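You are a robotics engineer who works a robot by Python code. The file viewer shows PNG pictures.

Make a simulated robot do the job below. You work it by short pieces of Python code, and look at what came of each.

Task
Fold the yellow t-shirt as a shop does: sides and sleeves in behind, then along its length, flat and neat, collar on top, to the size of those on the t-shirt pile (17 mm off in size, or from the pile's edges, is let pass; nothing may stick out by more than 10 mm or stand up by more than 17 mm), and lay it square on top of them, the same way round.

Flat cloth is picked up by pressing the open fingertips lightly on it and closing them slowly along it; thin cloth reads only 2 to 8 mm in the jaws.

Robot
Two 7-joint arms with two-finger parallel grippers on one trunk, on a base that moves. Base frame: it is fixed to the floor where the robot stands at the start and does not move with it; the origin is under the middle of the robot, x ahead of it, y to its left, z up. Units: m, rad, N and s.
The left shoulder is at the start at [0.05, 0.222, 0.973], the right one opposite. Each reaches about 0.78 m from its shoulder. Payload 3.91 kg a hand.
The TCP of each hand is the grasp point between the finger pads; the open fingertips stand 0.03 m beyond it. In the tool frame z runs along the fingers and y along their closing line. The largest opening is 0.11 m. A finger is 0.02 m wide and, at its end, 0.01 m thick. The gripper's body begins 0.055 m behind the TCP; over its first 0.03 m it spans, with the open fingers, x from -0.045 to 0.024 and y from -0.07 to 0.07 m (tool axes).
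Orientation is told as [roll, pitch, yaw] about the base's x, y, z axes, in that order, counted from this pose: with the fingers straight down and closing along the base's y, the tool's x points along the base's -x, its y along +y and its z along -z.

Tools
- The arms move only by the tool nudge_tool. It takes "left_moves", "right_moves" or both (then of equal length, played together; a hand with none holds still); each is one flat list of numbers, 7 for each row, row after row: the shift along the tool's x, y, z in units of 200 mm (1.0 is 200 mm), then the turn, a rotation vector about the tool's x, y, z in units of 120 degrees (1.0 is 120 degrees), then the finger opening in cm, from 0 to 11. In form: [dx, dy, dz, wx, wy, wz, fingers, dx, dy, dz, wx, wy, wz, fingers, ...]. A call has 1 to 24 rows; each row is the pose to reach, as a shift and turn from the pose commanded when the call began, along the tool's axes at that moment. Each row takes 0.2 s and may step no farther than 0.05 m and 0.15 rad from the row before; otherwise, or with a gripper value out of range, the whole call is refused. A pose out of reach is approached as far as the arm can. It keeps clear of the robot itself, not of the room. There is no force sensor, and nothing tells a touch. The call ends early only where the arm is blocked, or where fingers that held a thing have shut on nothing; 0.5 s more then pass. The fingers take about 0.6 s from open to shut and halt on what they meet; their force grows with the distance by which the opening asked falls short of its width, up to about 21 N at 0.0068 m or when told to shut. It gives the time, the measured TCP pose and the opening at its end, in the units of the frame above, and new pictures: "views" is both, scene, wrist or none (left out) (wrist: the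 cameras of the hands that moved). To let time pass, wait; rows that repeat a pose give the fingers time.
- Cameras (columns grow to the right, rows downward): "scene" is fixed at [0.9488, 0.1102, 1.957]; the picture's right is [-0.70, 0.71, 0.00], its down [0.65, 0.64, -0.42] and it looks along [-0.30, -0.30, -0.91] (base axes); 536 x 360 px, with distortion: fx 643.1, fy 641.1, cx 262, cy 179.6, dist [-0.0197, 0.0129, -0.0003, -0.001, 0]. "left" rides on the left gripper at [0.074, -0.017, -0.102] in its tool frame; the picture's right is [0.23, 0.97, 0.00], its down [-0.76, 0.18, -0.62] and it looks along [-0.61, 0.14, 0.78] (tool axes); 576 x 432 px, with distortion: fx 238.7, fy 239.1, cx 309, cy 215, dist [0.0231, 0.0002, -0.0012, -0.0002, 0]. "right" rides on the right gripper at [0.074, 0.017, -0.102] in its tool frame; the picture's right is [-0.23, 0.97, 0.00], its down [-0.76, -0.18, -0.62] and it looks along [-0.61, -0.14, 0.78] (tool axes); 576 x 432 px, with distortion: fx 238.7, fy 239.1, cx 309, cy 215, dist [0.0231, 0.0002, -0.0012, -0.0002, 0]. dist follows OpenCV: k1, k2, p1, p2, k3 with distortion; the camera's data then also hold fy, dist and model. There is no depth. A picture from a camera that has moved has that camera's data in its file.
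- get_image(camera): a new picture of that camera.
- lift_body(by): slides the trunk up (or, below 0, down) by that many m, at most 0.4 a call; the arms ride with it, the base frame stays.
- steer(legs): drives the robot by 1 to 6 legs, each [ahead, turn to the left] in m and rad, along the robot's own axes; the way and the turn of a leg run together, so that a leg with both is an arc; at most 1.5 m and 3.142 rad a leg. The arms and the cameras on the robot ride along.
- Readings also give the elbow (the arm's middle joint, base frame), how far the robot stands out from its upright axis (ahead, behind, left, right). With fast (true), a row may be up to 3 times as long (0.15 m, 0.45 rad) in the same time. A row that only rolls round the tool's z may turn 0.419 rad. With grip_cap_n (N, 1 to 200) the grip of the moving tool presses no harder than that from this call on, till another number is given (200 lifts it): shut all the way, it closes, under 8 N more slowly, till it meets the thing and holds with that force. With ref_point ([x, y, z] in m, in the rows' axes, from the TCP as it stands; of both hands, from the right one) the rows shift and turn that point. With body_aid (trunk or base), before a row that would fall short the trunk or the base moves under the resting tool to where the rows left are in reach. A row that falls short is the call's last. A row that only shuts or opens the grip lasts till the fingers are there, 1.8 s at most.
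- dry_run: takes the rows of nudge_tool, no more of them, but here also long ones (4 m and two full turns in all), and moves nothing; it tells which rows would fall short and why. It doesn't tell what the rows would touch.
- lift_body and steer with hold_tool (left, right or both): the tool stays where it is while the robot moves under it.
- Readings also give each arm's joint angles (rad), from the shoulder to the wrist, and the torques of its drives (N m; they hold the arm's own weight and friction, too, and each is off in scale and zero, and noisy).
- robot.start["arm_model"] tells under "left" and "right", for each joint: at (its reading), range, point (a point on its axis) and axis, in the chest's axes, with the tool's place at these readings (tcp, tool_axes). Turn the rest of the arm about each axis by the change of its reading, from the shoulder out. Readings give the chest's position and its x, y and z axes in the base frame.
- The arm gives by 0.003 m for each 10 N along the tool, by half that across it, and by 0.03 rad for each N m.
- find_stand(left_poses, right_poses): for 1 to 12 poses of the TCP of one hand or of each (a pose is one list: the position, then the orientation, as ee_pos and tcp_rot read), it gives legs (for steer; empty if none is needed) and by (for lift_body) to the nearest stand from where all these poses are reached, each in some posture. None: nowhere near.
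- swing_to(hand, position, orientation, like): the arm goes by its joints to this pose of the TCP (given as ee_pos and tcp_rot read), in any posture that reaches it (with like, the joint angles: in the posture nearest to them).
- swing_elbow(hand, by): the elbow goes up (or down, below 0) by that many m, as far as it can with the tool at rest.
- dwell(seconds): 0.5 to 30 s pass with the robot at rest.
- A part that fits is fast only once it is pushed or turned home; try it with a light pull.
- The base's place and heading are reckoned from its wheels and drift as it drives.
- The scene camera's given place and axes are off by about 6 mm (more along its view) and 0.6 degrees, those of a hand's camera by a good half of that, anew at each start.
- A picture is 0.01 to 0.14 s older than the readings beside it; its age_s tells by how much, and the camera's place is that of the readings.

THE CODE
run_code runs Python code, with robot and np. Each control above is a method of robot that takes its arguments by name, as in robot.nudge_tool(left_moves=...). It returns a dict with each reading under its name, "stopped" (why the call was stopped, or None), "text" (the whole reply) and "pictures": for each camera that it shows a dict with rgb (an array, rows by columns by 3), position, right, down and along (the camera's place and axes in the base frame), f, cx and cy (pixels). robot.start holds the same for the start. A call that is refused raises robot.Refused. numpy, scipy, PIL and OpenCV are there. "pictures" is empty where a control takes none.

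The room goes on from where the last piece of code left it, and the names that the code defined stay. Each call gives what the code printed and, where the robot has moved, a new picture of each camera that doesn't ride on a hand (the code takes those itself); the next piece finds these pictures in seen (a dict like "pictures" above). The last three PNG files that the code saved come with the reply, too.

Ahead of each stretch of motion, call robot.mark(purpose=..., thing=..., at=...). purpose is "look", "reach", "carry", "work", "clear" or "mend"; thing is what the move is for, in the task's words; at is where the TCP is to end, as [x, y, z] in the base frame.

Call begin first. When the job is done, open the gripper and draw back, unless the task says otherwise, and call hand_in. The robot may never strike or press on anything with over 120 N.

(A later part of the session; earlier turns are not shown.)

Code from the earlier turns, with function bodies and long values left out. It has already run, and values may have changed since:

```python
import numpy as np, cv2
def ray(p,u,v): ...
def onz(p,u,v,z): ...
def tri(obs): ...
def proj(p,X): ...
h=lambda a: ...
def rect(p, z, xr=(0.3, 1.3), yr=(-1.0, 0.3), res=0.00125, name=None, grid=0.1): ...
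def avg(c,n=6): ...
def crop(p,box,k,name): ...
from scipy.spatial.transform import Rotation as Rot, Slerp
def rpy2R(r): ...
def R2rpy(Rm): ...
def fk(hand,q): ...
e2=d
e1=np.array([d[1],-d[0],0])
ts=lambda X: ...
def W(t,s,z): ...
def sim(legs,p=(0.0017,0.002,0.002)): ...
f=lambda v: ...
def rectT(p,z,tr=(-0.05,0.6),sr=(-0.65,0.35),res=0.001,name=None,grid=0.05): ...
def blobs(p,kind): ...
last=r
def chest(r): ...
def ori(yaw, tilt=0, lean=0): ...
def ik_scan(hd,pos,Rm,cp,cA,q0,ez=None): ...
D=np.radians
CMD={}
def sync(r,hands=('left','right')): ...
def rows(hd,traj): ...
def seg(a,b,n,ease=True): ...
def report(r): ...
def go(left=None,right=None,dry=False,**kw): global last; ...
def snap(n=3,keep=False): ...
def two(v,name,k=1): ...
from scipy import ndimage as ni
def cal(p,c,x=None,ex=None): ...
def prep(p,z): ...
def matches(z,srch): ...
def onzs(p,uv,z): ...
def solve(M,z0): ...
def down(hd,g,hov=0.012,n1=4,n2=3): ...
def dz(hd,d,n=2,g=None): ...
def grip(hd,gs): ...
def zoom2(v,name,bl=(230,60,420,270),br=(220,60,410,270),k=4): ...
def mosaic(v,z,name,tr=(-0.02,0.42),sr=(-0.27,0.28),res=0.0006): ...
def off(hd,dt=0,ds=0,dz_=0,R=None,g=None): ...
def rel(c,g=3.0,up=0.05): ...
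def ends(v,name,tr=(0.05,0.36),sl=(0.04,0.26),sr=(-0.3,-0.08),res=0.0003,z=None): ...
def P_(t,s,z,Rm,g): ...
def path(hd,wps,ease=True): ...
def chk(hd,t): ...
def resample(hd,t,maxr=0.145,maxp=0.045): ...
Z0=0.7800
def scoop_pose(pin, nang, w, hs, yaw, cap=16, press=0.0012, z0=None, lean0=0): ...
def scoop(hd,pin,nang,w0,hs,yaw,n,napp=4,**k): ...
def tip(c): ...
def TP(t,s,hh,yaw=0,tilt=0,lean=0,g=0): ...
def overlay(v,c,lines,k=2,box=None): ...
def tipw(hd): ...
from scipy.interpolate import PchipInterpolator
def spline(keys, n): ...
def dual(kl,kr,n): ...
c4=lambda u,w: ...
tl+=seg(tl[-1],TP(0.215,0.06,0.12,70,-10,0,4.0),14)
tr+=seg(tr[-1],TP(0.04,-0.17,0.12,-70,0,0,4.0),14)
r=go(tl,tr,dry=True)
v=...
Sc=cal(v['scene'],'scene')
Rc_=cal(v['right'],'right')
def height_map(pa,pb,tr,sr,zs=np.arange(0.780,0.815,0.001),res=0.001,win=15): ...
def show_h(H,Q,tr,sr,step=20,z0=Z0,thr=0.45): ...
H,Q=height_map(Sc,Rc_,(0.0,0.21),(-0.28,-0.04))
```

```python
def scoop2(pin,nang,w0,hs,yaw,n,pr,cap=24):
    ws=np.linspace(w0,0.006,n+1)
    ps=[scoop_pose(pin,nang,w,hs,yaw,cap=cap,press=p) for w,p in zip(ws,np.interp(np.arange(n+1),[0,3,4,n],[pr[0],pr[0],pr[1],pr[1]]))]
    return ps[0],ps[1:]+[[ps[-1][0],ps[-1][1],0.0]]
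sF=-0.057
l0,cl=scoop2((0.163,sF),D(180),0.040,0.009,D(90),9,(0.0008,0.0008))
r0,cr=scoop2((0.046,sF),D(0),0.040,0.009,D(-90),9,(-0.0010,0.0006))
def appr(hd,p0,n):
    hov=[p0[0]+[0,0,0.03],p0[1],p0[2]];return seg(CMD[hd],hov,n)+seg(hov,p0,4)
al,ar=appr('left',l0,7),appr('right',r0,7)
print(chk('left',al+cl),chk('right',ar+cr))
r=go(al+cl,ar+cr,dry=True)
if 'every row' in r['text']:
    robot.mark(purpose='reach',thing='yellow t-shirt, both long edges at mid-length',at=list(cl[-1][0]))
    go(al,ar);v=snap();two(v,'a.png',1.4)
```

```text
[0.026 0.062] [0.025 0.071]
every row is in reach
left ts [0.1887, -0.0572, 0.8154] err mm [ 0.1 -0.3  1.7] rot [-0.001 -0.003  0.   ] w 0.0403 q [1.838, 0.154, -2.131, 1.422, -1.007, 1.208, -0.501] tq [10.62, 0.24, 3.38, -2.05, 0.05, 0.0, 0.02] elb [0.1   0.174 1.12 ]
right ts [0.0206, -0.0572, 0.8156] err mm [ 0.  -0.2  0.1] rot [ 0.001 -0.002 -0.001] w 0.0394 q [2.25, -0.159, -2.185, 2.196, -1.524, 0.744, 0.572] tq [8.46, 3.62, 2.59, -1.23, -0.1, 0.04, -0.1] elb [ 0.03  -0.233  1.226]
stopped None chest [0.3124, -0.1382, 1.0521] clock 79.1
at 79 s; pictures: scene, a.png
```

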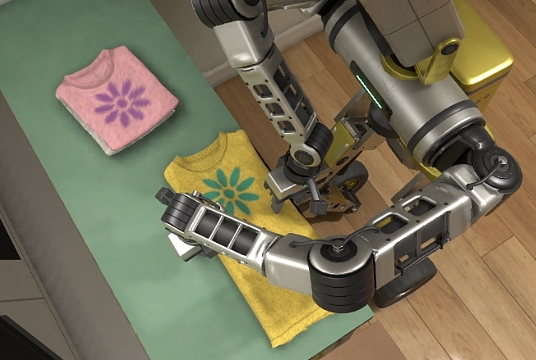

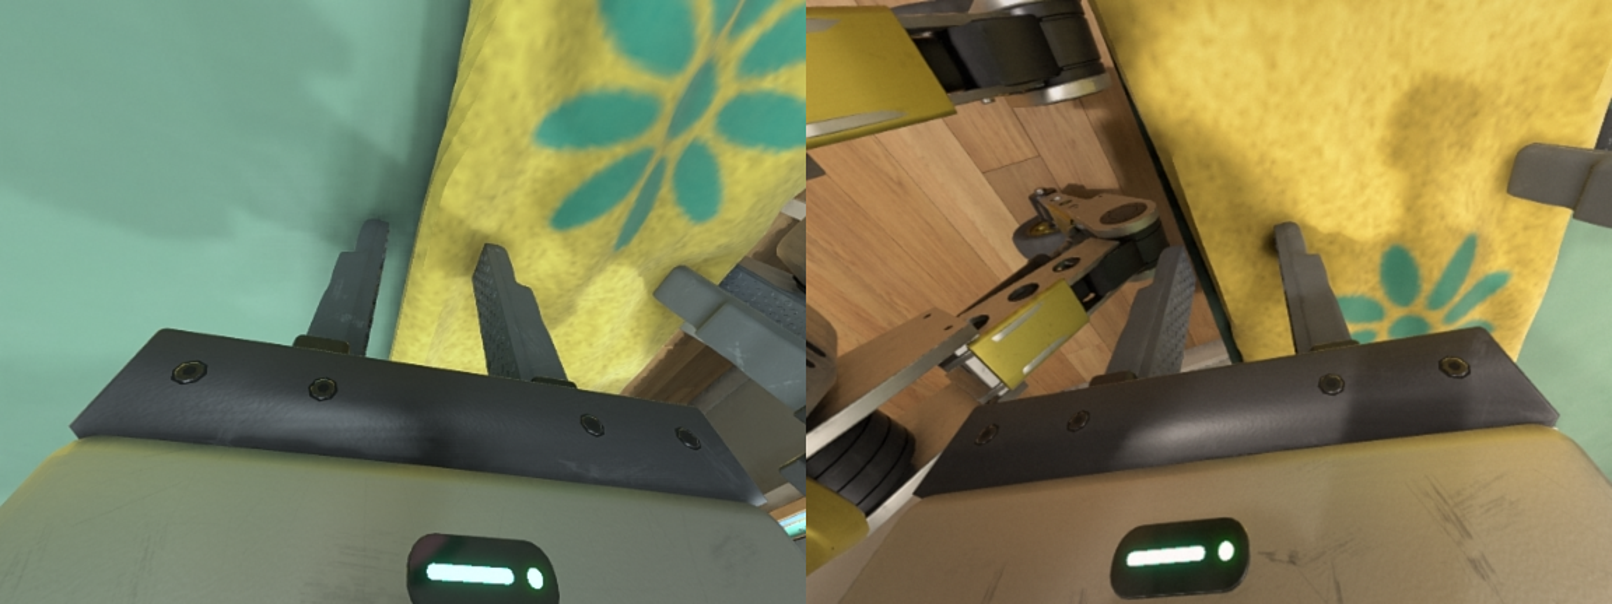

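```python
robot.mark(purpose='work',thing='yellow t-shirt, grip both long edges',at=list(cl[-1][0]))
go(cl,cr);v=snap();two(v,'a.png',1.4);zoom2(v,'b.png');print(tip(CMD['left']),tip(CMD['right']))
```

```text
left ts [0.1783, -0.0576, 0.8127] err mm [ 0.2 -0.7  2.4] rot [-0.002 -0.001  0.004] w 0.0038 q [1.74, 0.124, -2.087, 1.248, -0.864, 1.396, -0.627] tq [9.92, 0.18, 3.11, -1.65, 0.28, 0.21, 0.06] elb [0.106 0.165 1.093]
right ts [0.0314, -0.0566, 0.8123] err mm [0.5 0.3 1.8] rot [-0.    -0.009  0.001] w 0.0038 q [2.14, -0.183, -2.14, 2.25, -1.873, 1.012, 0.876] tq [8.0, 2.01, 2.32, -0.83, -0.25, 0.14, -0.04] elb [ 0.046 -0.227  1.2  ]
stopped None chest [0.3122, -0.1382, 1.0527] clock 81.8
[ 0.166 -0.057  0.783] [ 0.043 -0.057  0.783]
at 82 s; pictures: scene, a.png, b.png
```

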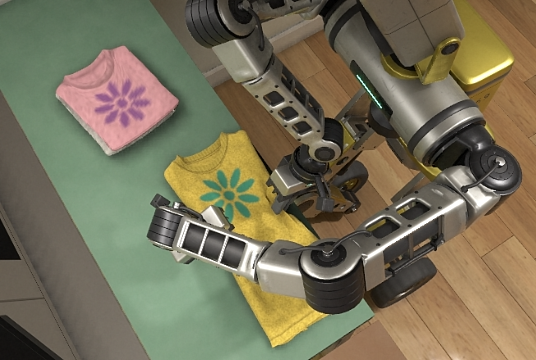

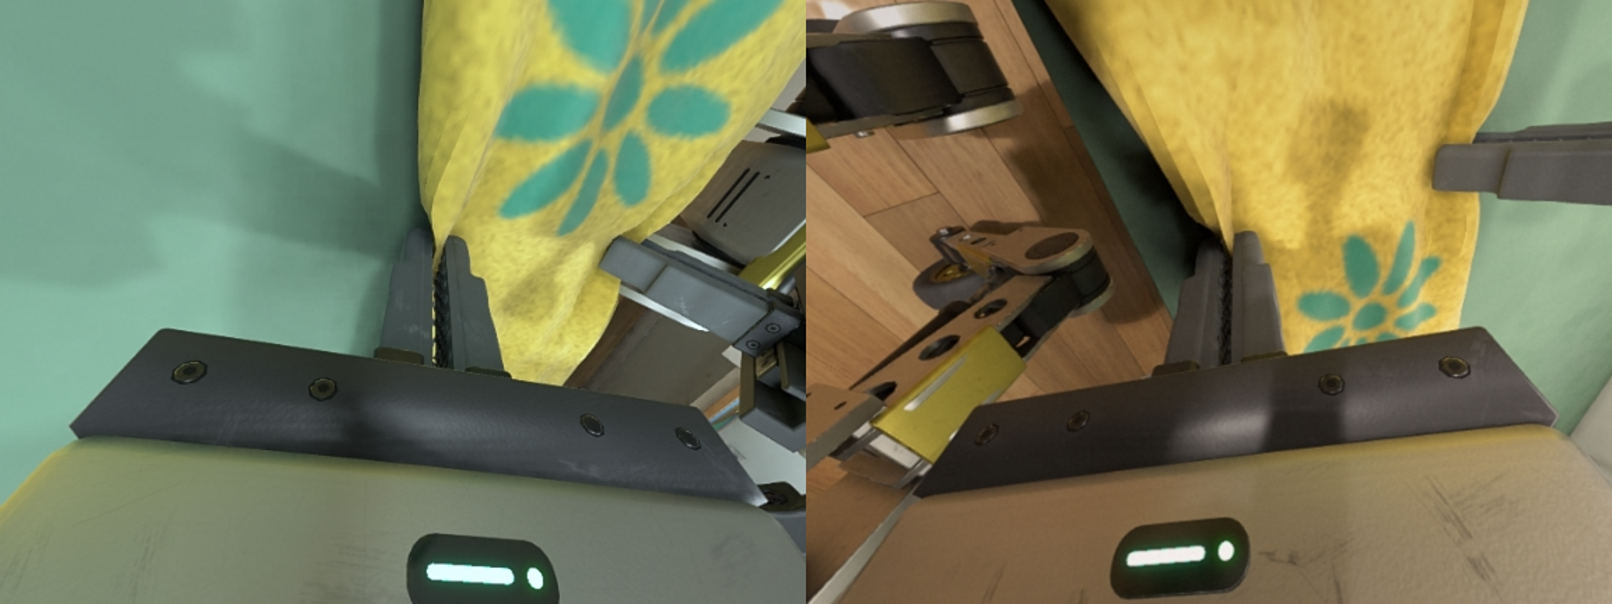

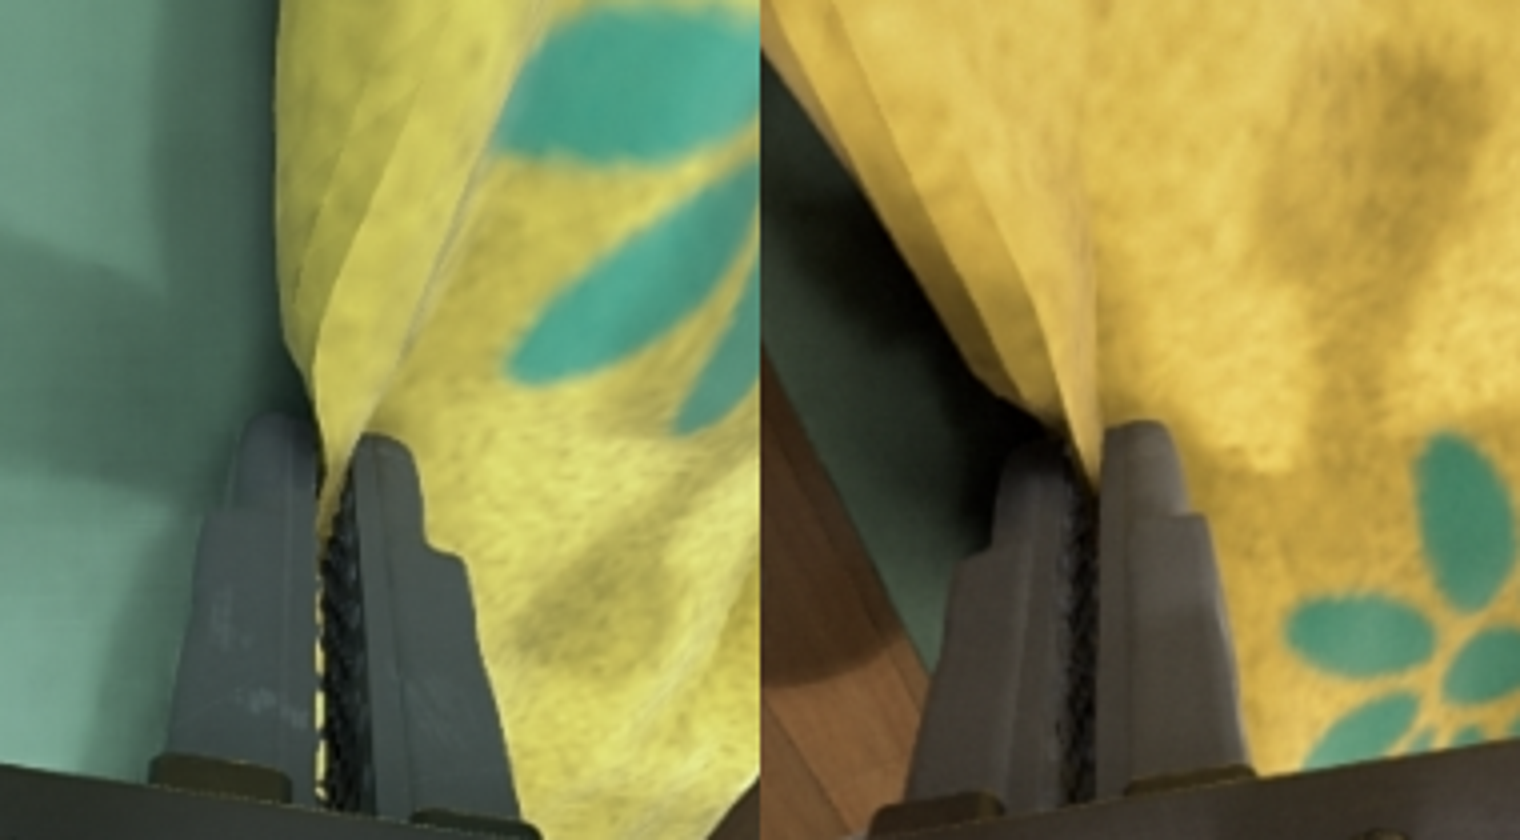

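```python
def PAIR(t,s,hh,ang=0,tilt=0,ll=20,lr=22,span=0.138,gl=0,gr=0):
    # centre (t,s), ang: turn of the pair; tilt>0: fingers point toward the collar (-s)
    out=[]
    for sg,yaw,ln,g in ((1,90,-ll,gl),(-1,-90,lr,gr)):
        Rm=Rot.from_euler('z',D(ang)).as_matrix()@ori(D(yaw),D(ln),0)
        ax=e1*np.cos(D(ang))+e2*np.sin(D(ang))
        Rm=Rot.from_rotvec(-ax*D(tilt)).as_matrix()@Rm
        out.append([W(t,s,Z0+hh)+ax*sg*span/2-Rm[:,2]*0.03,Rm,g])
    return out
poses=dict(top=PAIR(0.125,-0.25,0.25,3,25,15,22),land=PAIR(0.228,-0.575,0.27,11,38,8,22),mid=PAIR(0.205,-0.46,0.15,11,35,15,22),end=PAIR(0.184,-0.353,0.055,11,30,20,22))
print(ts(poses['top'][0][0]),poses['top'][0][1][:,2]@e2,poses['top'][0][1][:,2]@e1)
bx,by,bh=last['robot x, y, heading']
for fw,tn,up in ((0,0,0),(0.0,-55,0.05),(0.08,-55,0.0),(0.08,-62,0.05),(0.12,-65,0.0)):
    x,y,a=sim([(fw,D(tn))],(bx,by,bh));cp=np.array([x,y,1.053+up]);cA=Rot.from_euler('z',a).as_matrix()
    print('--',fw,tn,up,ts(cp))
    for i,hd in enumerate(('left','right')):
        q=np.array(last[hd+'_joint angles'])
        for nm,pp in poses.items():
            if tn==0 and nm!='top':continue
            o=ik_scan(hd,pp[i][0],pp[i][1],cp,cA,q);q=o[0];print(hd,nm,np.round(q,2),round(o[1],3),round(o[2],2),ts(o[3]))
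```

```text
[ 0.201 -0.234  1.056] -0.4212039874602157 -0.23709986877530106
-- 0 0 0 [-0.254 -0.063  1.053]
left top [ 2.   -0.21 -1.75  0.69 -0.64  1.51 -0.62] 0.0 0.0 [0.064 0.064 1.169]
right top [ 2.75  0.58 -2.    2.32 -1.12  1.56 -0.31] 0.0 0.0 [-0.112 -0.439  1.289]
-- 0.0 -55 0.05 [-0.254 -0.063  1.103]
left top [ 2.15  1.41 -1.78  1.99 -1.11  1.41  0.05] 0.0 0.0 [0.237 0.122 1.137]
left land [ 1.84  0.41 -1.75  0.66 -1.12  1.09 -0.22] 0.0 0.0 [ 0.191 -0.161  1.174]
left mid [ 1.73  0.9  -1.81  1.37 -1.17  0.87 -0.12] 0.0 0.0 [ 0.254 -0.034  1.13 ]
left end [ 1.6   1.17 -1.9   1.64 -1.14  0.77 -0.25] 0.0 0.0 [0.257 0.047 1.1  ]
right top [ 2.34 -0.2  -1.67  1.77 -1.45  1.27 -0.72] 0.0 0.0 [-0.234 -0.358  1.301]
right land [ 1.95 -0.08 -1.9   0.9  -1.61  1.   -1.82] 0.0 0.0 [-0.23  -0.436  1.207]
right mid [ 1.95 -0.09 -2.06  1.41 -1.86  0.94 -1.18] 0.0 0.0 [-0.227 -0.436  1.203]
right end [ 1.87 -0.26 -2.15  1.57 -2.01  0.94 -0.76] 0.0 0.0 [-0.187 -0.405  1.175]
-- 0.08 -55 0.0 [-0.187 -0.101  1.053]
left top [ 2.26  1.45 -1.62  2.18 -0.99  1.53  0.29] 0.0 0.0 [0.298 0.097 1.089]
left land [ 1.99  0.59 -1.73  1.15 -1.26  1.11  0.14] 0.0 0.0 [ 0.28  -0.144  1.156]
left mid [ 1.88  1.03 -1.81  1.75 -1.32  0.92  0.2 ] 0.0 0.0 [ 0.322 -0.028  1.1  ]
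left end [ 1.76  1.35 -1.92  2.02 -1.34  0.83  0.07] 0.0 0.0 [0.313 0.061 1.062]
right top [ 2.48 -0.1  -1.48  1.93 -1.29  1.38 -0.63] 0.0 0.0 [-0.208 -0.388  1.286]
right land [ 2.14  0.16 -1.85  1.34 -1.62  1.11 -1.64] 0.0 0.0 [-0.233 -0.491  1.208]
right mid [ 2.11  0.08 -1.96  1.78 -1.85  1.07 -1.04] 0.0 0.0 [-0.212 -0.485  1.201]
right end [ 2.04 -0.16 -2.03  1.93 -1.99  1.08 -0.58] 0.0 0.0 [-0.15  -0.451  1.176]
-- 0.08 -62 0.05 [-0.19  -0.105  1.103]
left top [ 2.16  1.74 -1.58  2.34 -1.09  1.55  0.27] 0.0 0.0 [0.289 0.097 1.086]
left land [ 1.9   0.86 -1.68  1.41 -1.43  1.07  0.26] 0.0 0.0 [ 0.31  -0.141  1.169]
left mid [ 1.75  1.27 -1.78  1.87 -1.46  0.87  0.23] 0.0 0.0 [ 0.329 -0.029  1.118]
left end [ 1.6   1.55 -1.92  2.07 -1.42  0.72  0.02] 0.0 0.0 [0.311 0.052 1.097]
right top [ 2.4  -0.24 -1.51  1.94 -1.43  1.3  -0.58] 0.0 0.0 [-0.205 -0.379  1.314]
right land [ 2.04 -0.01 -1.85  1.26 -1.69  1.02 -1.62] 0.0 0.0 [-0.233 -0.479  1.231]
right mid [ 2.01 -0.1  -2.    1.67 -1.95  0.99 -1.01] 0.0 0.0 [-0.209 -0.469  1.221]
right end [ 1.92 -0.33 -2.1   1.79 -2.1   1.01 -0.58] 0.0 0.0 [-0.154 -0.434  1.189]
-- 0.12 -65 0.0 [-0.16  -0.128  1.053]
left top [ 2.33  1.74 -1.43  2.37 -0.89  1.74  0.46] 0.0 0.0 [0.328 0.048 1.034]
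left land [ 2.02  0.97 -1.64  1.56 -1.45  1.21  0.38] 0.0 0.0 [ 0.344 -0.153  1.132]
left mid [ 1.89  1.42 -1.74  2.06 -1.46  1.02  0.36] 0.0 0.0 [ 0.357 -0.034  1.07 ]
left end [ 1.76  1.78 -1.89  2.28 -1.46  0.91  0.13] 0.0 0.0 [0.32  0.063 1.039]
right top [ 2.5  -0.2  -1.35  1.94 -1.29  1.38 -0.64] 0.0 0.0 [-0.21  -0.387  1.286]
right land [ 2.13  0.01 -1.76  1.34 -1.62  1.1  -1.65] 0.0 0.0 [-0.233 -0.489  1.207]
right mid [ 2.11 -0.06 -1.88  1.78 -1.85  1.06 -1.05] 0.0 0.0 [-0.213 -0.482  1.201]
right end [ 2.06 -0.3  -1.96  1.94 -2.    1.07 -0.59] 0.0 0.0 [-0.152 -0.449  1.177]
at 82 s; pictures: none, as the robot has not moved
```

```python
def pairpath(keys,n,ease=0.4):
    K=np.array(keys,float);d=np.r_[0,np.cumsum(np.maximum(np.linalg.norm(np.diff(K[:,:3],axis=0),axis=1),1e-3))];d/=d[-1]
    k=np.arange(1,n+1)/n;k=(1-ease)*k+ease*(3*k*k-2*k**3)
    Q=[PAIR(*x) for x in PchipInterpolator(d,K)(k)];return [q[0] for q in Q],[q[1] for q in Q]
keys=[(0.1045,-0.057,0.003,0,0,24,24,0.123),(0.105,-0.066,0.035,0,3,24,24,0.134),(0.108,-0.125,0.11,0,12,22,24,0.139),(0.115,-0.205,0.185,1,20,18,24,0.140)]
dl,dr=pairpath(keys,14);print(chk('left',dl),chk('right',dr))
r=go(dl,dr,dry=True)
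if 'every row' in r['text']:
    robot.mark(purpose='work',thing='yellow t-shirt, lift at mid-length to fold it in half',at=list(dl[-1][0]))
    go(dl,dr);v=snap();two(v,'a.png',1.4);crop(v['scene'],(100,70,370,340),4,'b.png')
```

```text
[0.02  0.035] [0.02  0.034]
every row is in reach
left ts [0.1937, -0.1948, 0.9926] err mm [-0.6 -0.8  0.8] rot [0.003 0.001 0.   ] w 0.0037 q [1.927, -0.077, -1.798, 0.949, -0.688, 1.457, -0.609] tq [12.64, 3.11, 3.65, -3.4, -0.14, -0.34, 0.1] elb [0.087 0.104 1.151]
right ts [0.0328, -0.197, 0.991] err mm [0.2 0.1 0.2] rot [ 0.003 -0.001  0.002] w 0.0038 q [2.574, 0.419, -1.92, 2.433, -1.222, 1.414, 0.073] tq [6.96, 0.47, 2.5, -2.7, 0.18, 0.35, -0.15] elb [-0.055 -0.397  1.285]
stopped None chest [0.3126, -0.1381, 1.0526] clock 85.1
at 87 s; pictures: scene, a.png, b.png
```

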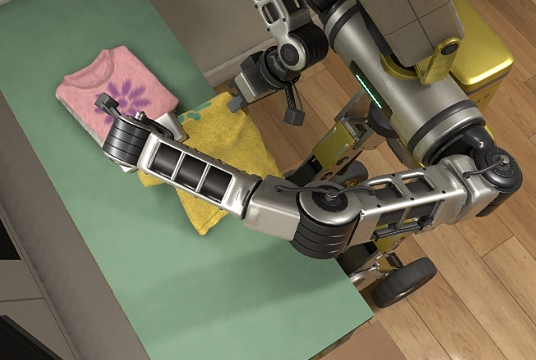

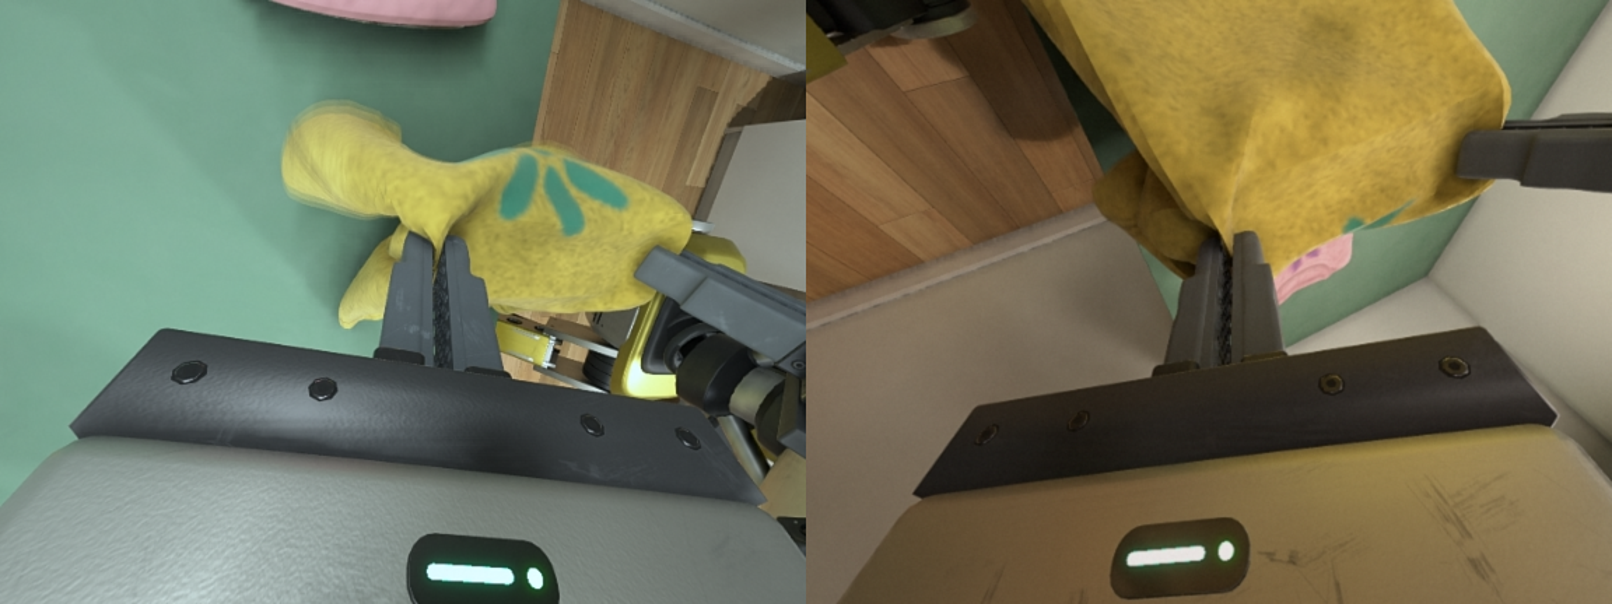

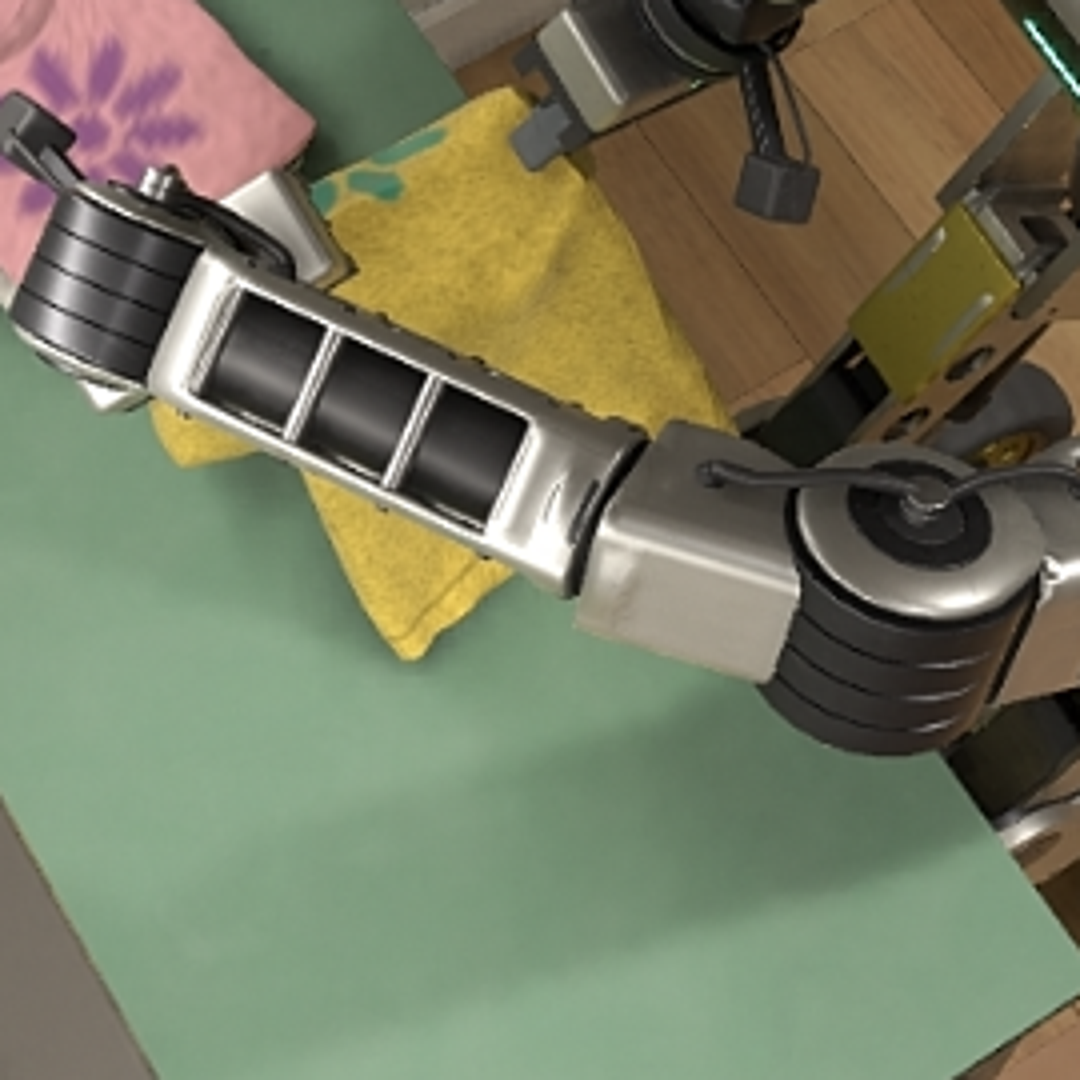

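```python
v=snap(2);two(v,'a.png',1.4);crop(v['left'],(170,50,530,270),4,'b.png');crop(v['right'],(150,20,390,240),4,'c.png')
```

```text
at 87 s; pictures: a.png, b.png, c.png
```

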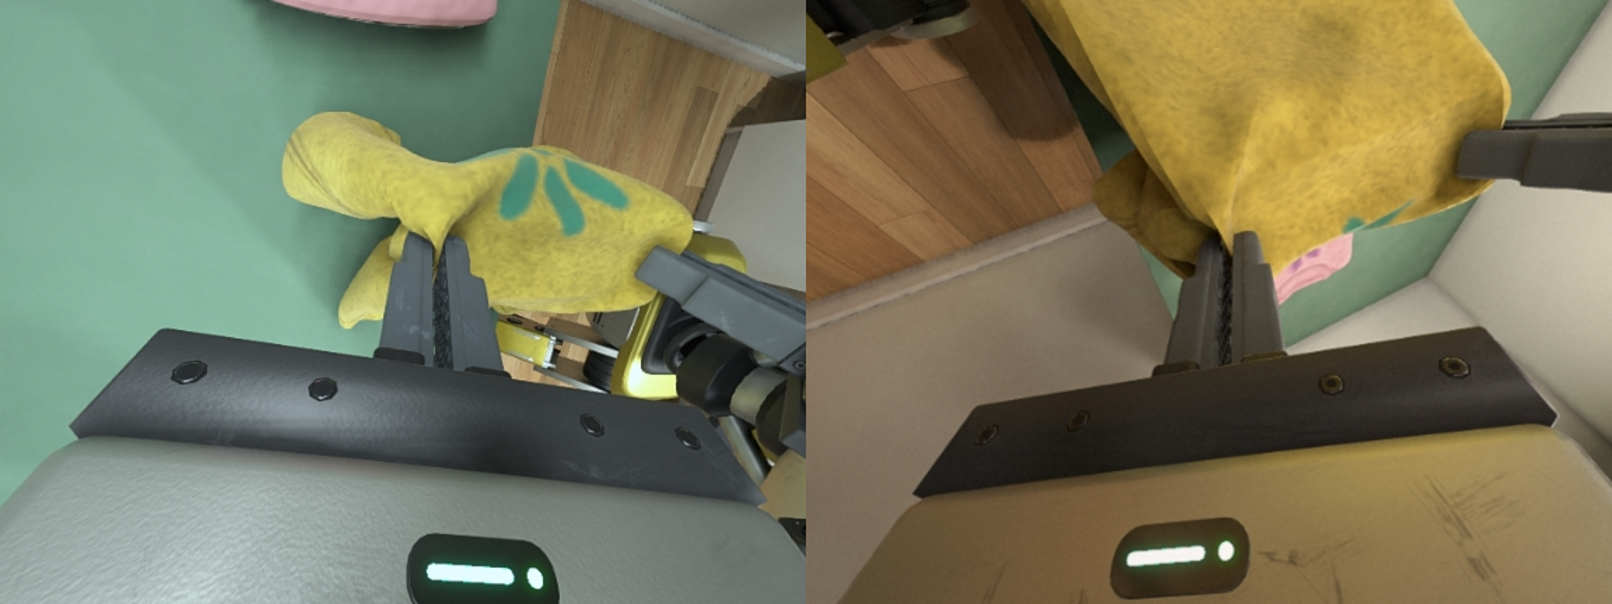

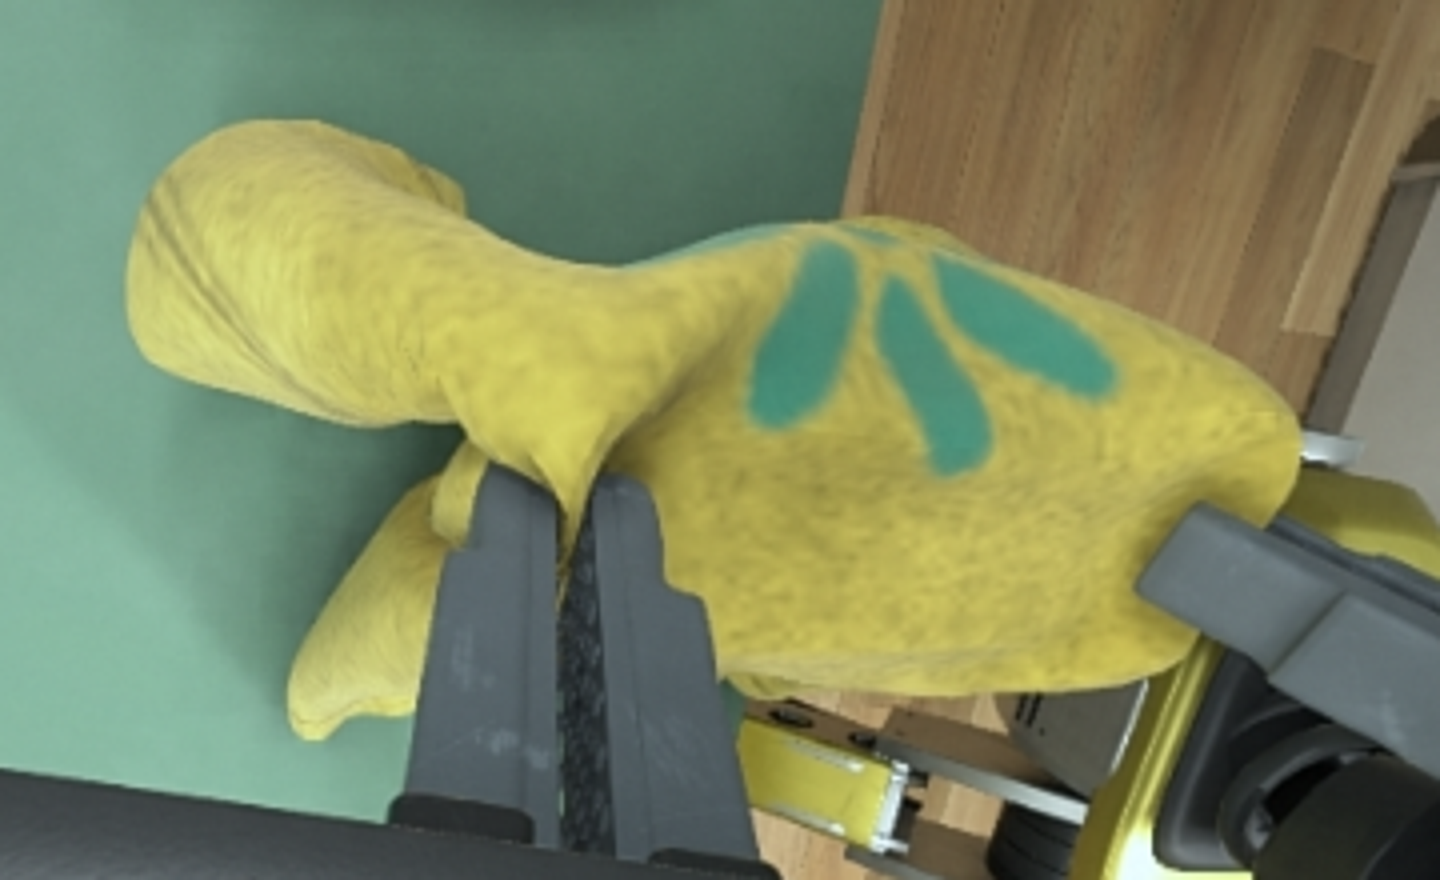

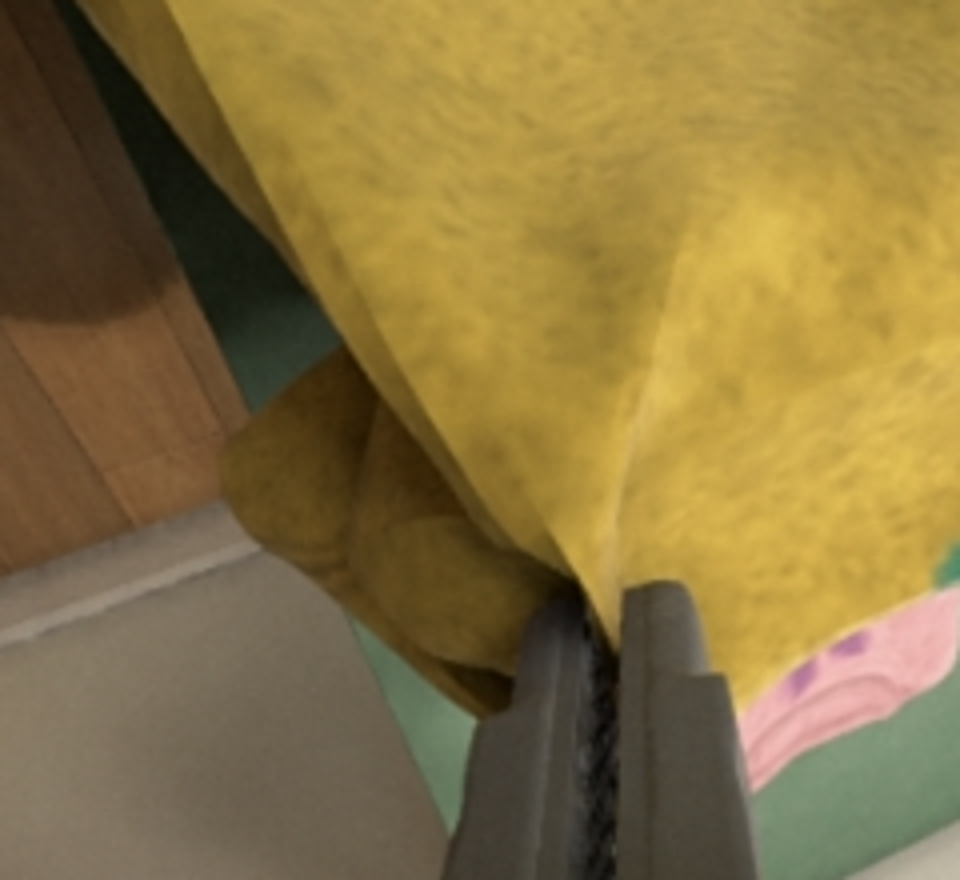

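```python
k0=(0.115,-0.205,0.185,1,20,18,24,0.140)
ul,ur=pairpath([k0,(0.120,-0.235,0.215,0,28,16,24,0.140),(0.123,-0.252,0.238,0,35,15,24,0.140)],6)
keys=[(0.123,-0.252,0.238,0,35,15,24,0.140),(0.124,-0.215,0.215,0,35,15,24,0.140),(0.125,-0.135,0.115,0,30,18,24,0.140),(0.125,-0.06,0.028,0,20,22,24,0.138)]
dl,dr=pairpath(keys,18)
r=go(ul+dl,ur+dr,dry=True)
if 'every row' in r['text']:
    robot.mark(purpose='mend',thing='yellow t-shirt, turn the lower half face down',at=list(dl[-1][0]))
    go(ul+dl[:9],ur+dr[:9]);v=snap(2);two(v,'a.png',1.4);crop(v['scene'],(100,70,370,340),4,'b.png')
```

```text
every row is in reach
left ts [0.2034, -0.1385, 0.9432] err mm [-0.6 -1.   1. ] rot [-0.001  0.     0.   ] w 0.0035 q [1.812, 0.234, -1.796, 1.281, -0.726, 1.204, -0.745] tq [13.02, 1.18, 4.29, -2.83, -0.01, -0.3, 0.04] elb [0.098 0.196 1.118]
right ts [0.0435, -0.1385, 0.9423] err mm [ 0.7 -0.6  1.2] rot [-0.001  0.     0.001] w 0.0038 q [2.454, -0.035, -1.974, 2.211, -1.227, 1.436, 0.201] tq [6.86, 3.37, 2.92, -1.53, 0.16, 0.33, -0.06] elb [-0.012 -0.266  1.277]
stopped None chest [0.3125, -0.1384, 1.0527] clock 90.1
at 91 s; pictures: scene, a.png, b.png
```

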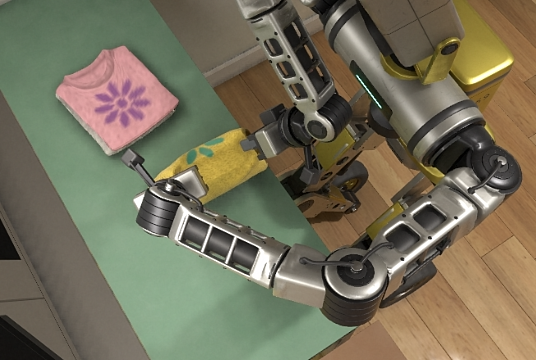

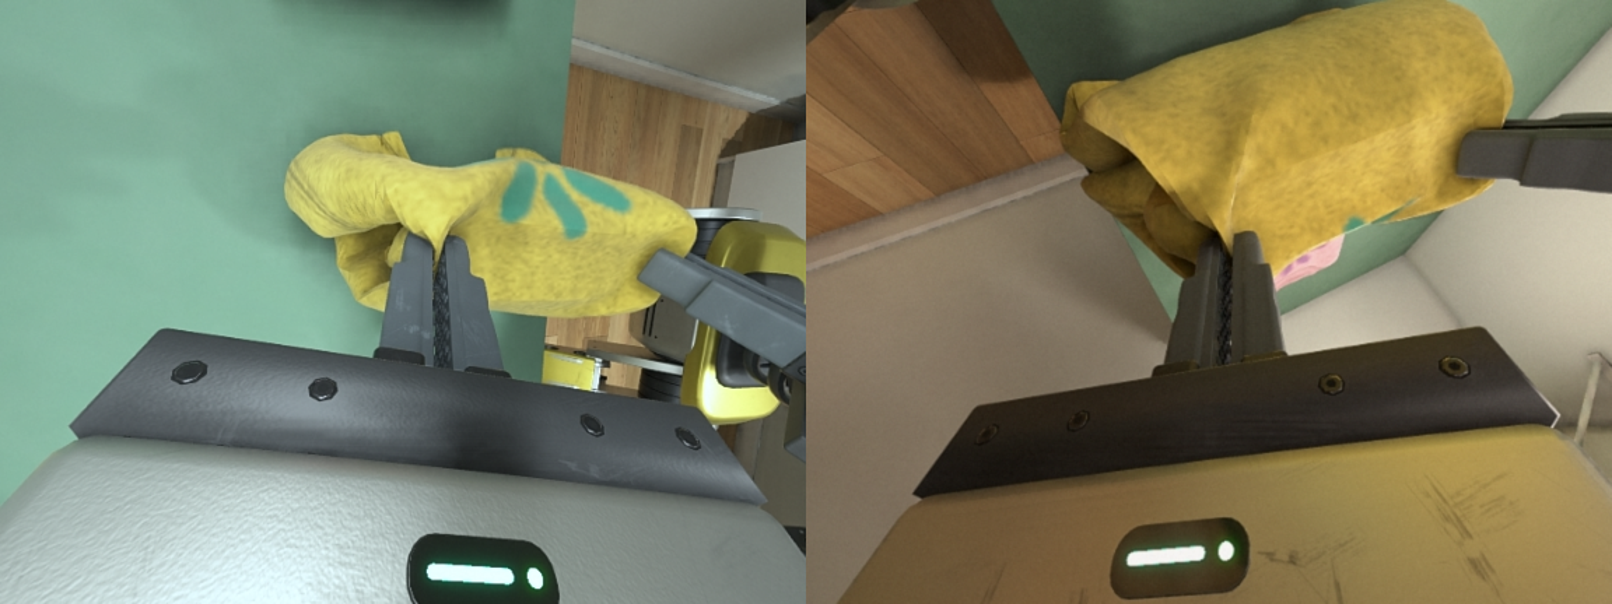

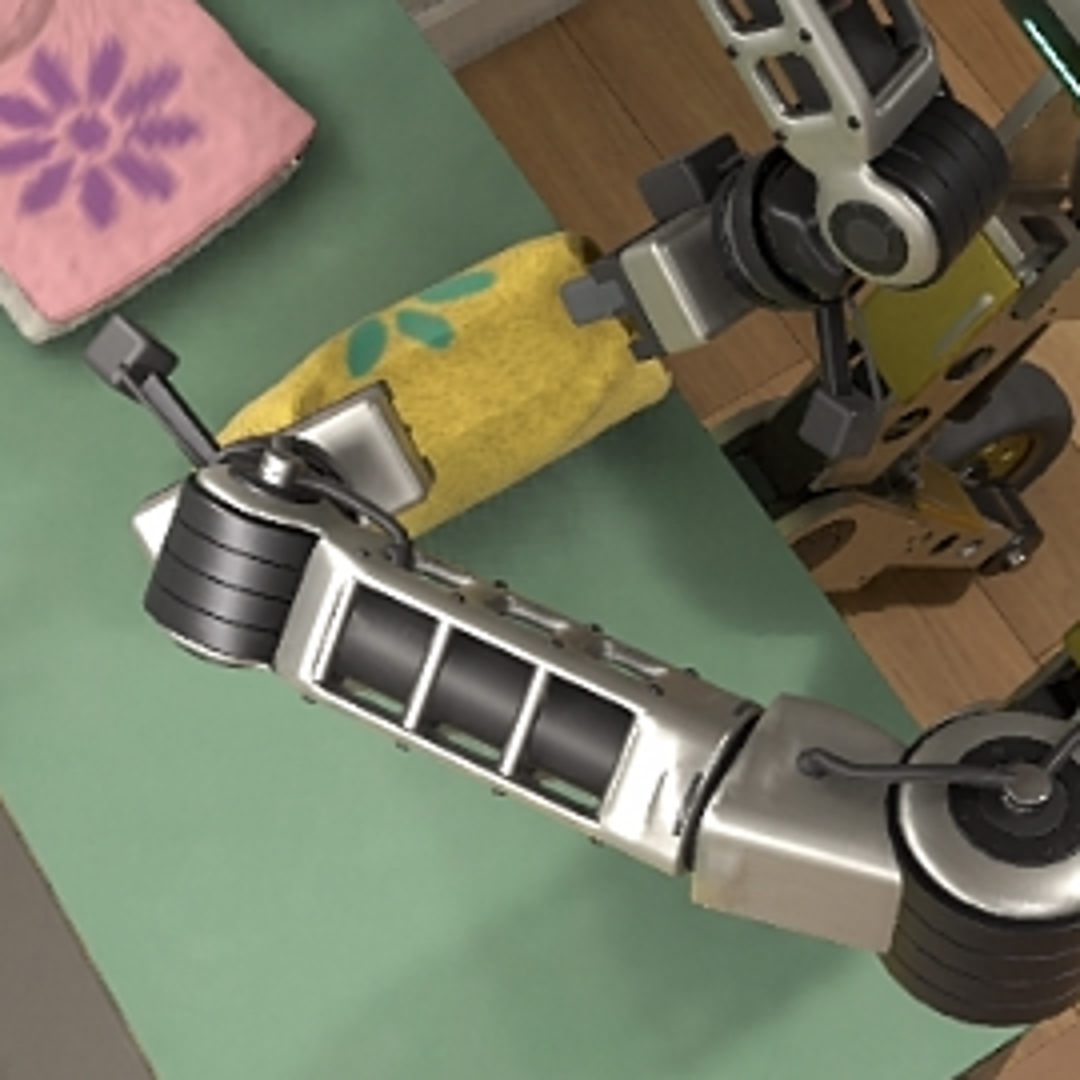

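```python
c=(tip(CMD['left'])+tip(CMD['right']))/2;print(c)
keys=[(c[0],c[1],c[2]-Z0,0,31,17,24,0.140),(0.125,-0.085,0.085,0,28,19,24,0.140),(0.125,-0.030,0.030,0,20,22,24,0.138)]
dl,dr=pairpath(keys,10)
r=go(dl,dr,dry=True)
if 'every row' in r['text']:
    go(dl,dr);v=snap(2);two(v,'a.png',1.4);mosaic(v,0.80,'b.png',tr=(-0.06,0.3),sr=(-0.32,0.25))
```

```text
[ 0.125 -0.152  0.918]
every row is in reach
left ts [0.2048, -0.0207, 0.8361] err mm [-0.5 -0.1 -0. ] rot [-0.002  0.     0.004] w 0.0035 q [1.71, 0.408, -1.976, 1.346, -0.82, 1.278, -0.881] tq [12.64, 0.66, 4.36, -1.9, 0.11, -0.11, 0.02] elb [0.093 0.247 1.085]
right ts [0.0443, -0.0202, 0.8365] err mm [0.6 0.3 0.7] rot [-0.003 -0.004 -0.005] w 0.0038 q [1.977, -0.319, -1.958, 1.895, -1.552, 1.477, 0.464] tq [8.24, 2.29, 4.45, -0.7, 0.02, 0.14, -0.07] elb [ 0.055 -0.186  1.156]
stopped None chest [0.3127, -0.1382, 1.0533] clock 93.1
at 93 s; pictures: scene, a.png, b.png
```

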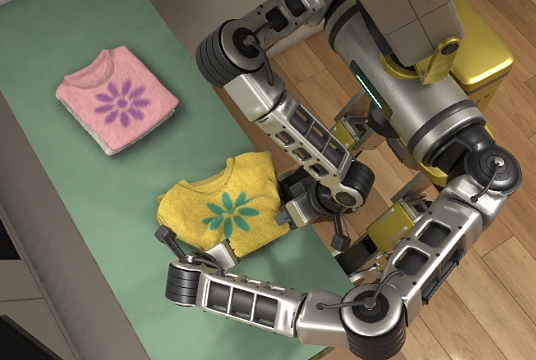

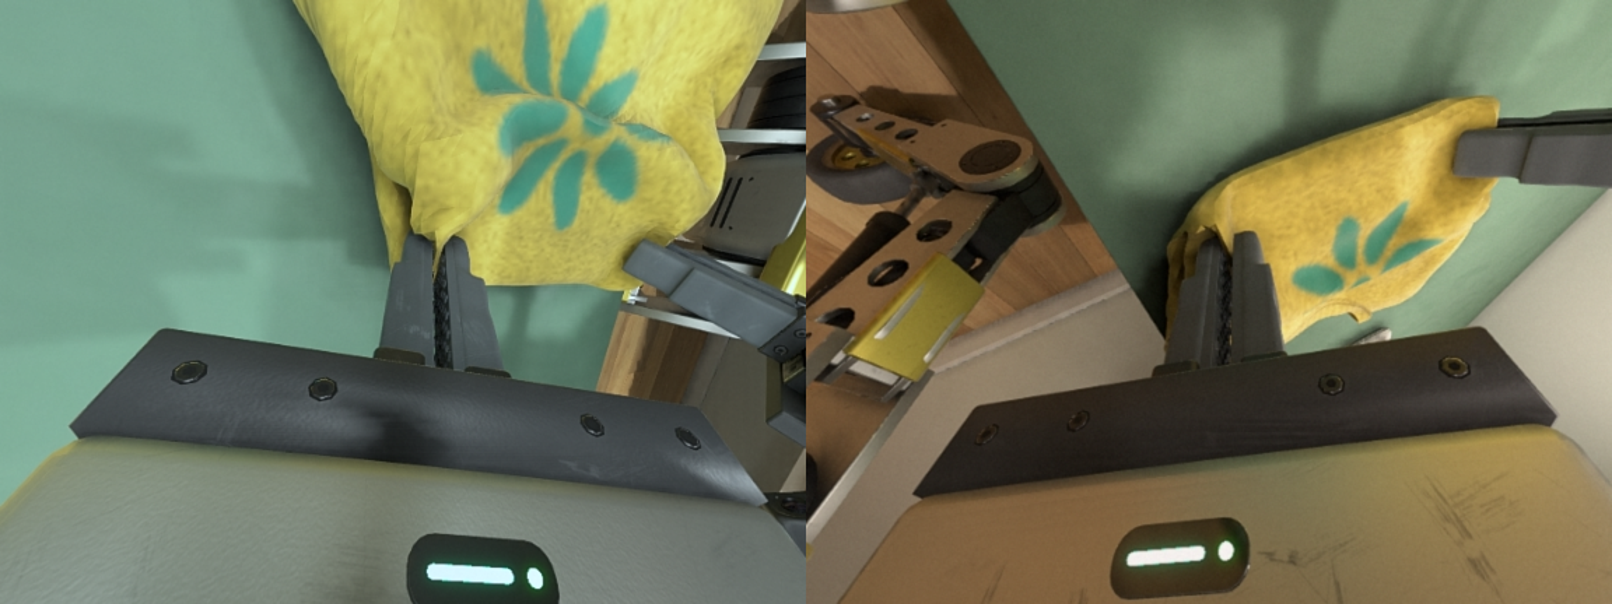

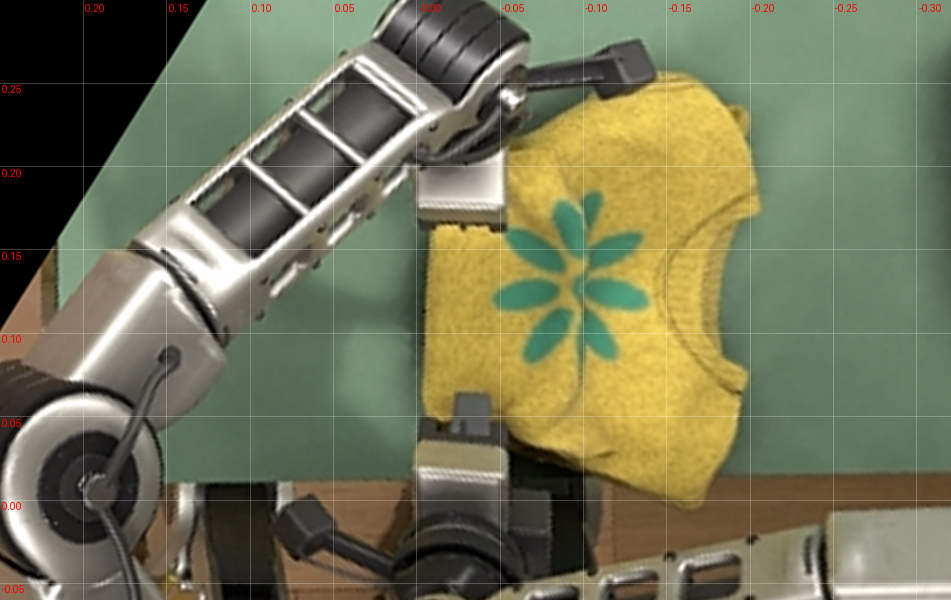

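```python
def HP(t,s,hh,yaw,tt=0,tss=0,g=0):
    # tt>0 fingers point +t ; tss>0 fingers point +s
    Rm=ori(D(yaw),D(tt),D(tss));return [W(t,s,Z0+hh)-Rm[:,2]*0.03,Rm,g]
def scan(poses,stands):
    bx,by,bh=last['robot x, y, heading']
    for fw,tn,up in stands:
        x,y,a=sim([(fw,D(tn))],(bx,by,bh));cp=np.array([x,y,last['chest position'][2]+up]);cA=Rot.from_euler('z',a).as_matrix()
        print('--',fw,tn,up,ts(cp))
        for i,hd in enumerate(('left','right')):
            q=np.array(last[hd+'_joint angles'])
            for nm,pp in poses.items():
                o=ik_scan(hd,pp[i][0],pp[i][1],cp,cA,q);q=o[0];print('  ',hd,nm,np.round(q,2),round(o[1],3),round(o[2],2),ts(o[3]))
poses=dict(start=[HP(0.235,-0.16,0.015,90,0,-5),HP(0.025,-0.16,0.015,-90,0,-5)],top=[HP(0.265,0.0,0.2,90,5,5),HP(0.035,0.0,0.2,-90,-5,5)],end=[HP(0.275,0.21,0.03,90,10,20),HP(0.045,0.21,0.03,-90,-8,20)])
scan(poses,((0,0,0),(0.0,8,0),(0.0,15,0)))
```

```text
-- 0 0 0 [-0.254 -0.063  1.053]
   left start [ 1.76 -0.11 -2.06  1.07 -1.1   1.16 -0.49] 0.0 0.0 [0.094 0.096 1.1  ]
   left top [ 2.17  0.23 -2.05  1.27 -1.04  1.5  -0.66] 0.0 0.0 [0.055 0.197 1.212]
   left end [ 2.04  0.57 -2.42  1.6  -1.53  1.18 -0.58] 0.0 0.0 [0.048 0.297 1.157]
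   right start [ 1.92  0.4  -2.05  2.28 -1.51  1.2   0.17] 0.0 0.0 [ 0.049 -0.399  1.141]
   right top [ 2.09  0.1  -1.57  1.76 -0.97  1.44  0.03] 0.0 0.0 [ 0.045 -0.308  1.201]
   right end [ 1.43 -0.4  -1.58  1.22 -1.58  1.18  0.01] 0.002 0.04 [ 0.056 -0.164  1.015]
-- 0.0 8 0 [-0.254 -0.063  1.053]
   left start [ 1.72 -0.33 -2.05  0.82 -1.04  1.22 -0.64] 0.0 0.0 [0.058 0.077 1.084]
   left top [ 2.13  0.01 -2.03  1.06 -1.    1.51 -0.77] 0.0 0.0 [0.032 0.175 1.203]
   left end [ 1.98  0.35 -2.39  1.44 -1.43  1.15 -0.68] 0.0 0.0 [0.031 0.277 1.154]
   right start [ 1.97  0.54 -2.12  2.39 -1.55  1.18  0.28] 0.0 0.0 [ 0.078 -0.392  1.146]
   right top [ 2.13  0.24 -1.62  1.87 -0.95  1.4   0.11] 0.0 0.0 [ 0.071 -0.307  1.209]
   right end [ 1.72 -0.31 -1.86  1.31 -1.22  0.93  0.07] 0.0 0.0 [ 0.081 -0.144  1.089]
-- 0.0 15 0 [-0.254 -0.063  1.053]
   left start [ 1.48 -0.4  -1.59  0.74 -1.59  1.38 -0.65] 0.004 0.08 [0.035 0.091 1.029]
   left top [ 1.85 -0.14 -1.5   0.84 -1.5   1.77 -0.81] 0.0 0.0 [0.033 0.166 1.136]
   left end [ 1.63  0.33 -1.8   1.27 -1.83  1.5  -0.79] 0.0 0.0 [0.01  0.303 1.064]
   right start [ 2.01  0.66 -2.19  2.49 -1.59  1.18  0.37] 0.0 0.0 [ 0.102 -0.385  1.147]
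   right top [ 2.18  0.37 -1.67  1.97 -0.93  1.37  0.18] 0.0 0.0 [ 0.092 -0.305  1.215]
   right end [ 1.76 -0.17 -1.89  1.44 -1.25  0.88  0.18] 0.0 0.0 [ 0.108 -0.139  1.1  ]
at 93 s; pictures: none, as the robot has not moved
```

```python
robot.mark(purpose='mend',thing='yellow t-shirt, take it by the shoulders to lay it on its face',at=list(W(0.235,-0.16,0.83)))
def pp(*a,**k): return PAIR(*a,**k)
w=[(pp(0.125,-0.030,0.028,0,20,22,24,0.156,2.0,2.0),2),(pp(0.125,-0.030,0.028,0,20,22,24,0.166,2.6,2.6),1),(pp(0.125,-0.030,0.036,0,20,22,24,0.205,2.6,2.6),3),(pp(0.125,-0.035,0.075,0,17,18,18,0.22,3,3),2)]
tl=path('left',[(a[0],n) for a,n in w]+[(HP(0.232,-0.15,0.09,90,0,-4,4.0),7)]);tr=path('right',[(a[1],n) for a,n in w]+[(HP(0.028,-0.15,0.09,-90,0,-4,4.0),7)])
print(chk('left',tl),chk('right',tr))
r=go(tl,tr,dry=True)
if 'every row' in r['text']:
    go(tl,tr);v=snap(3);two(v,'a.png',1.4);mosaic(v,0.797,'b.png',tr=(-0.06,0.3),sr=(-0.32,0.25));ends(v,'c.png',tr=(-0.04,0.29),sl=(-0.26,0.0),sr=(-0.26,0.0),res=0.0004,z=0.797)
```

```text
[0.022 0.069] [0.022 0.069]
every row is in reach
left ts [0.2327, -0.1481, 0.9004] err mm [ 0.6 -0.4  0.5] rot [ 0.001 -0.002  0.002] w 0.0386 q [1.937, -0.07, -2.025, 1.14, -0.991, 1.264, -0.485] tq [12.3, 2.08, 3.73, -2.95, -0.01, 0.03, 0.08] elb [0.087 0.107 1.15 ]
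right ts [0.028, -0.1478, 0.9] err mm [0.1 0.1 0.1] rot [ 0.001 -0.002  0.002] w 0.0387 q [1.902, 0.485, -1.728, 2.276, -1.337, 1.454, 0.134] tq [9.62, 0.48, 4.43, -0.69, 0.01, 0.02, -0.08] elb [ 0.047 -0.419  1.138]
stopped None chest [0.3127, -0.138, 1.0523] clock 96.9
at 97 s; pictures: scene, a.png, b.png, c.png
```

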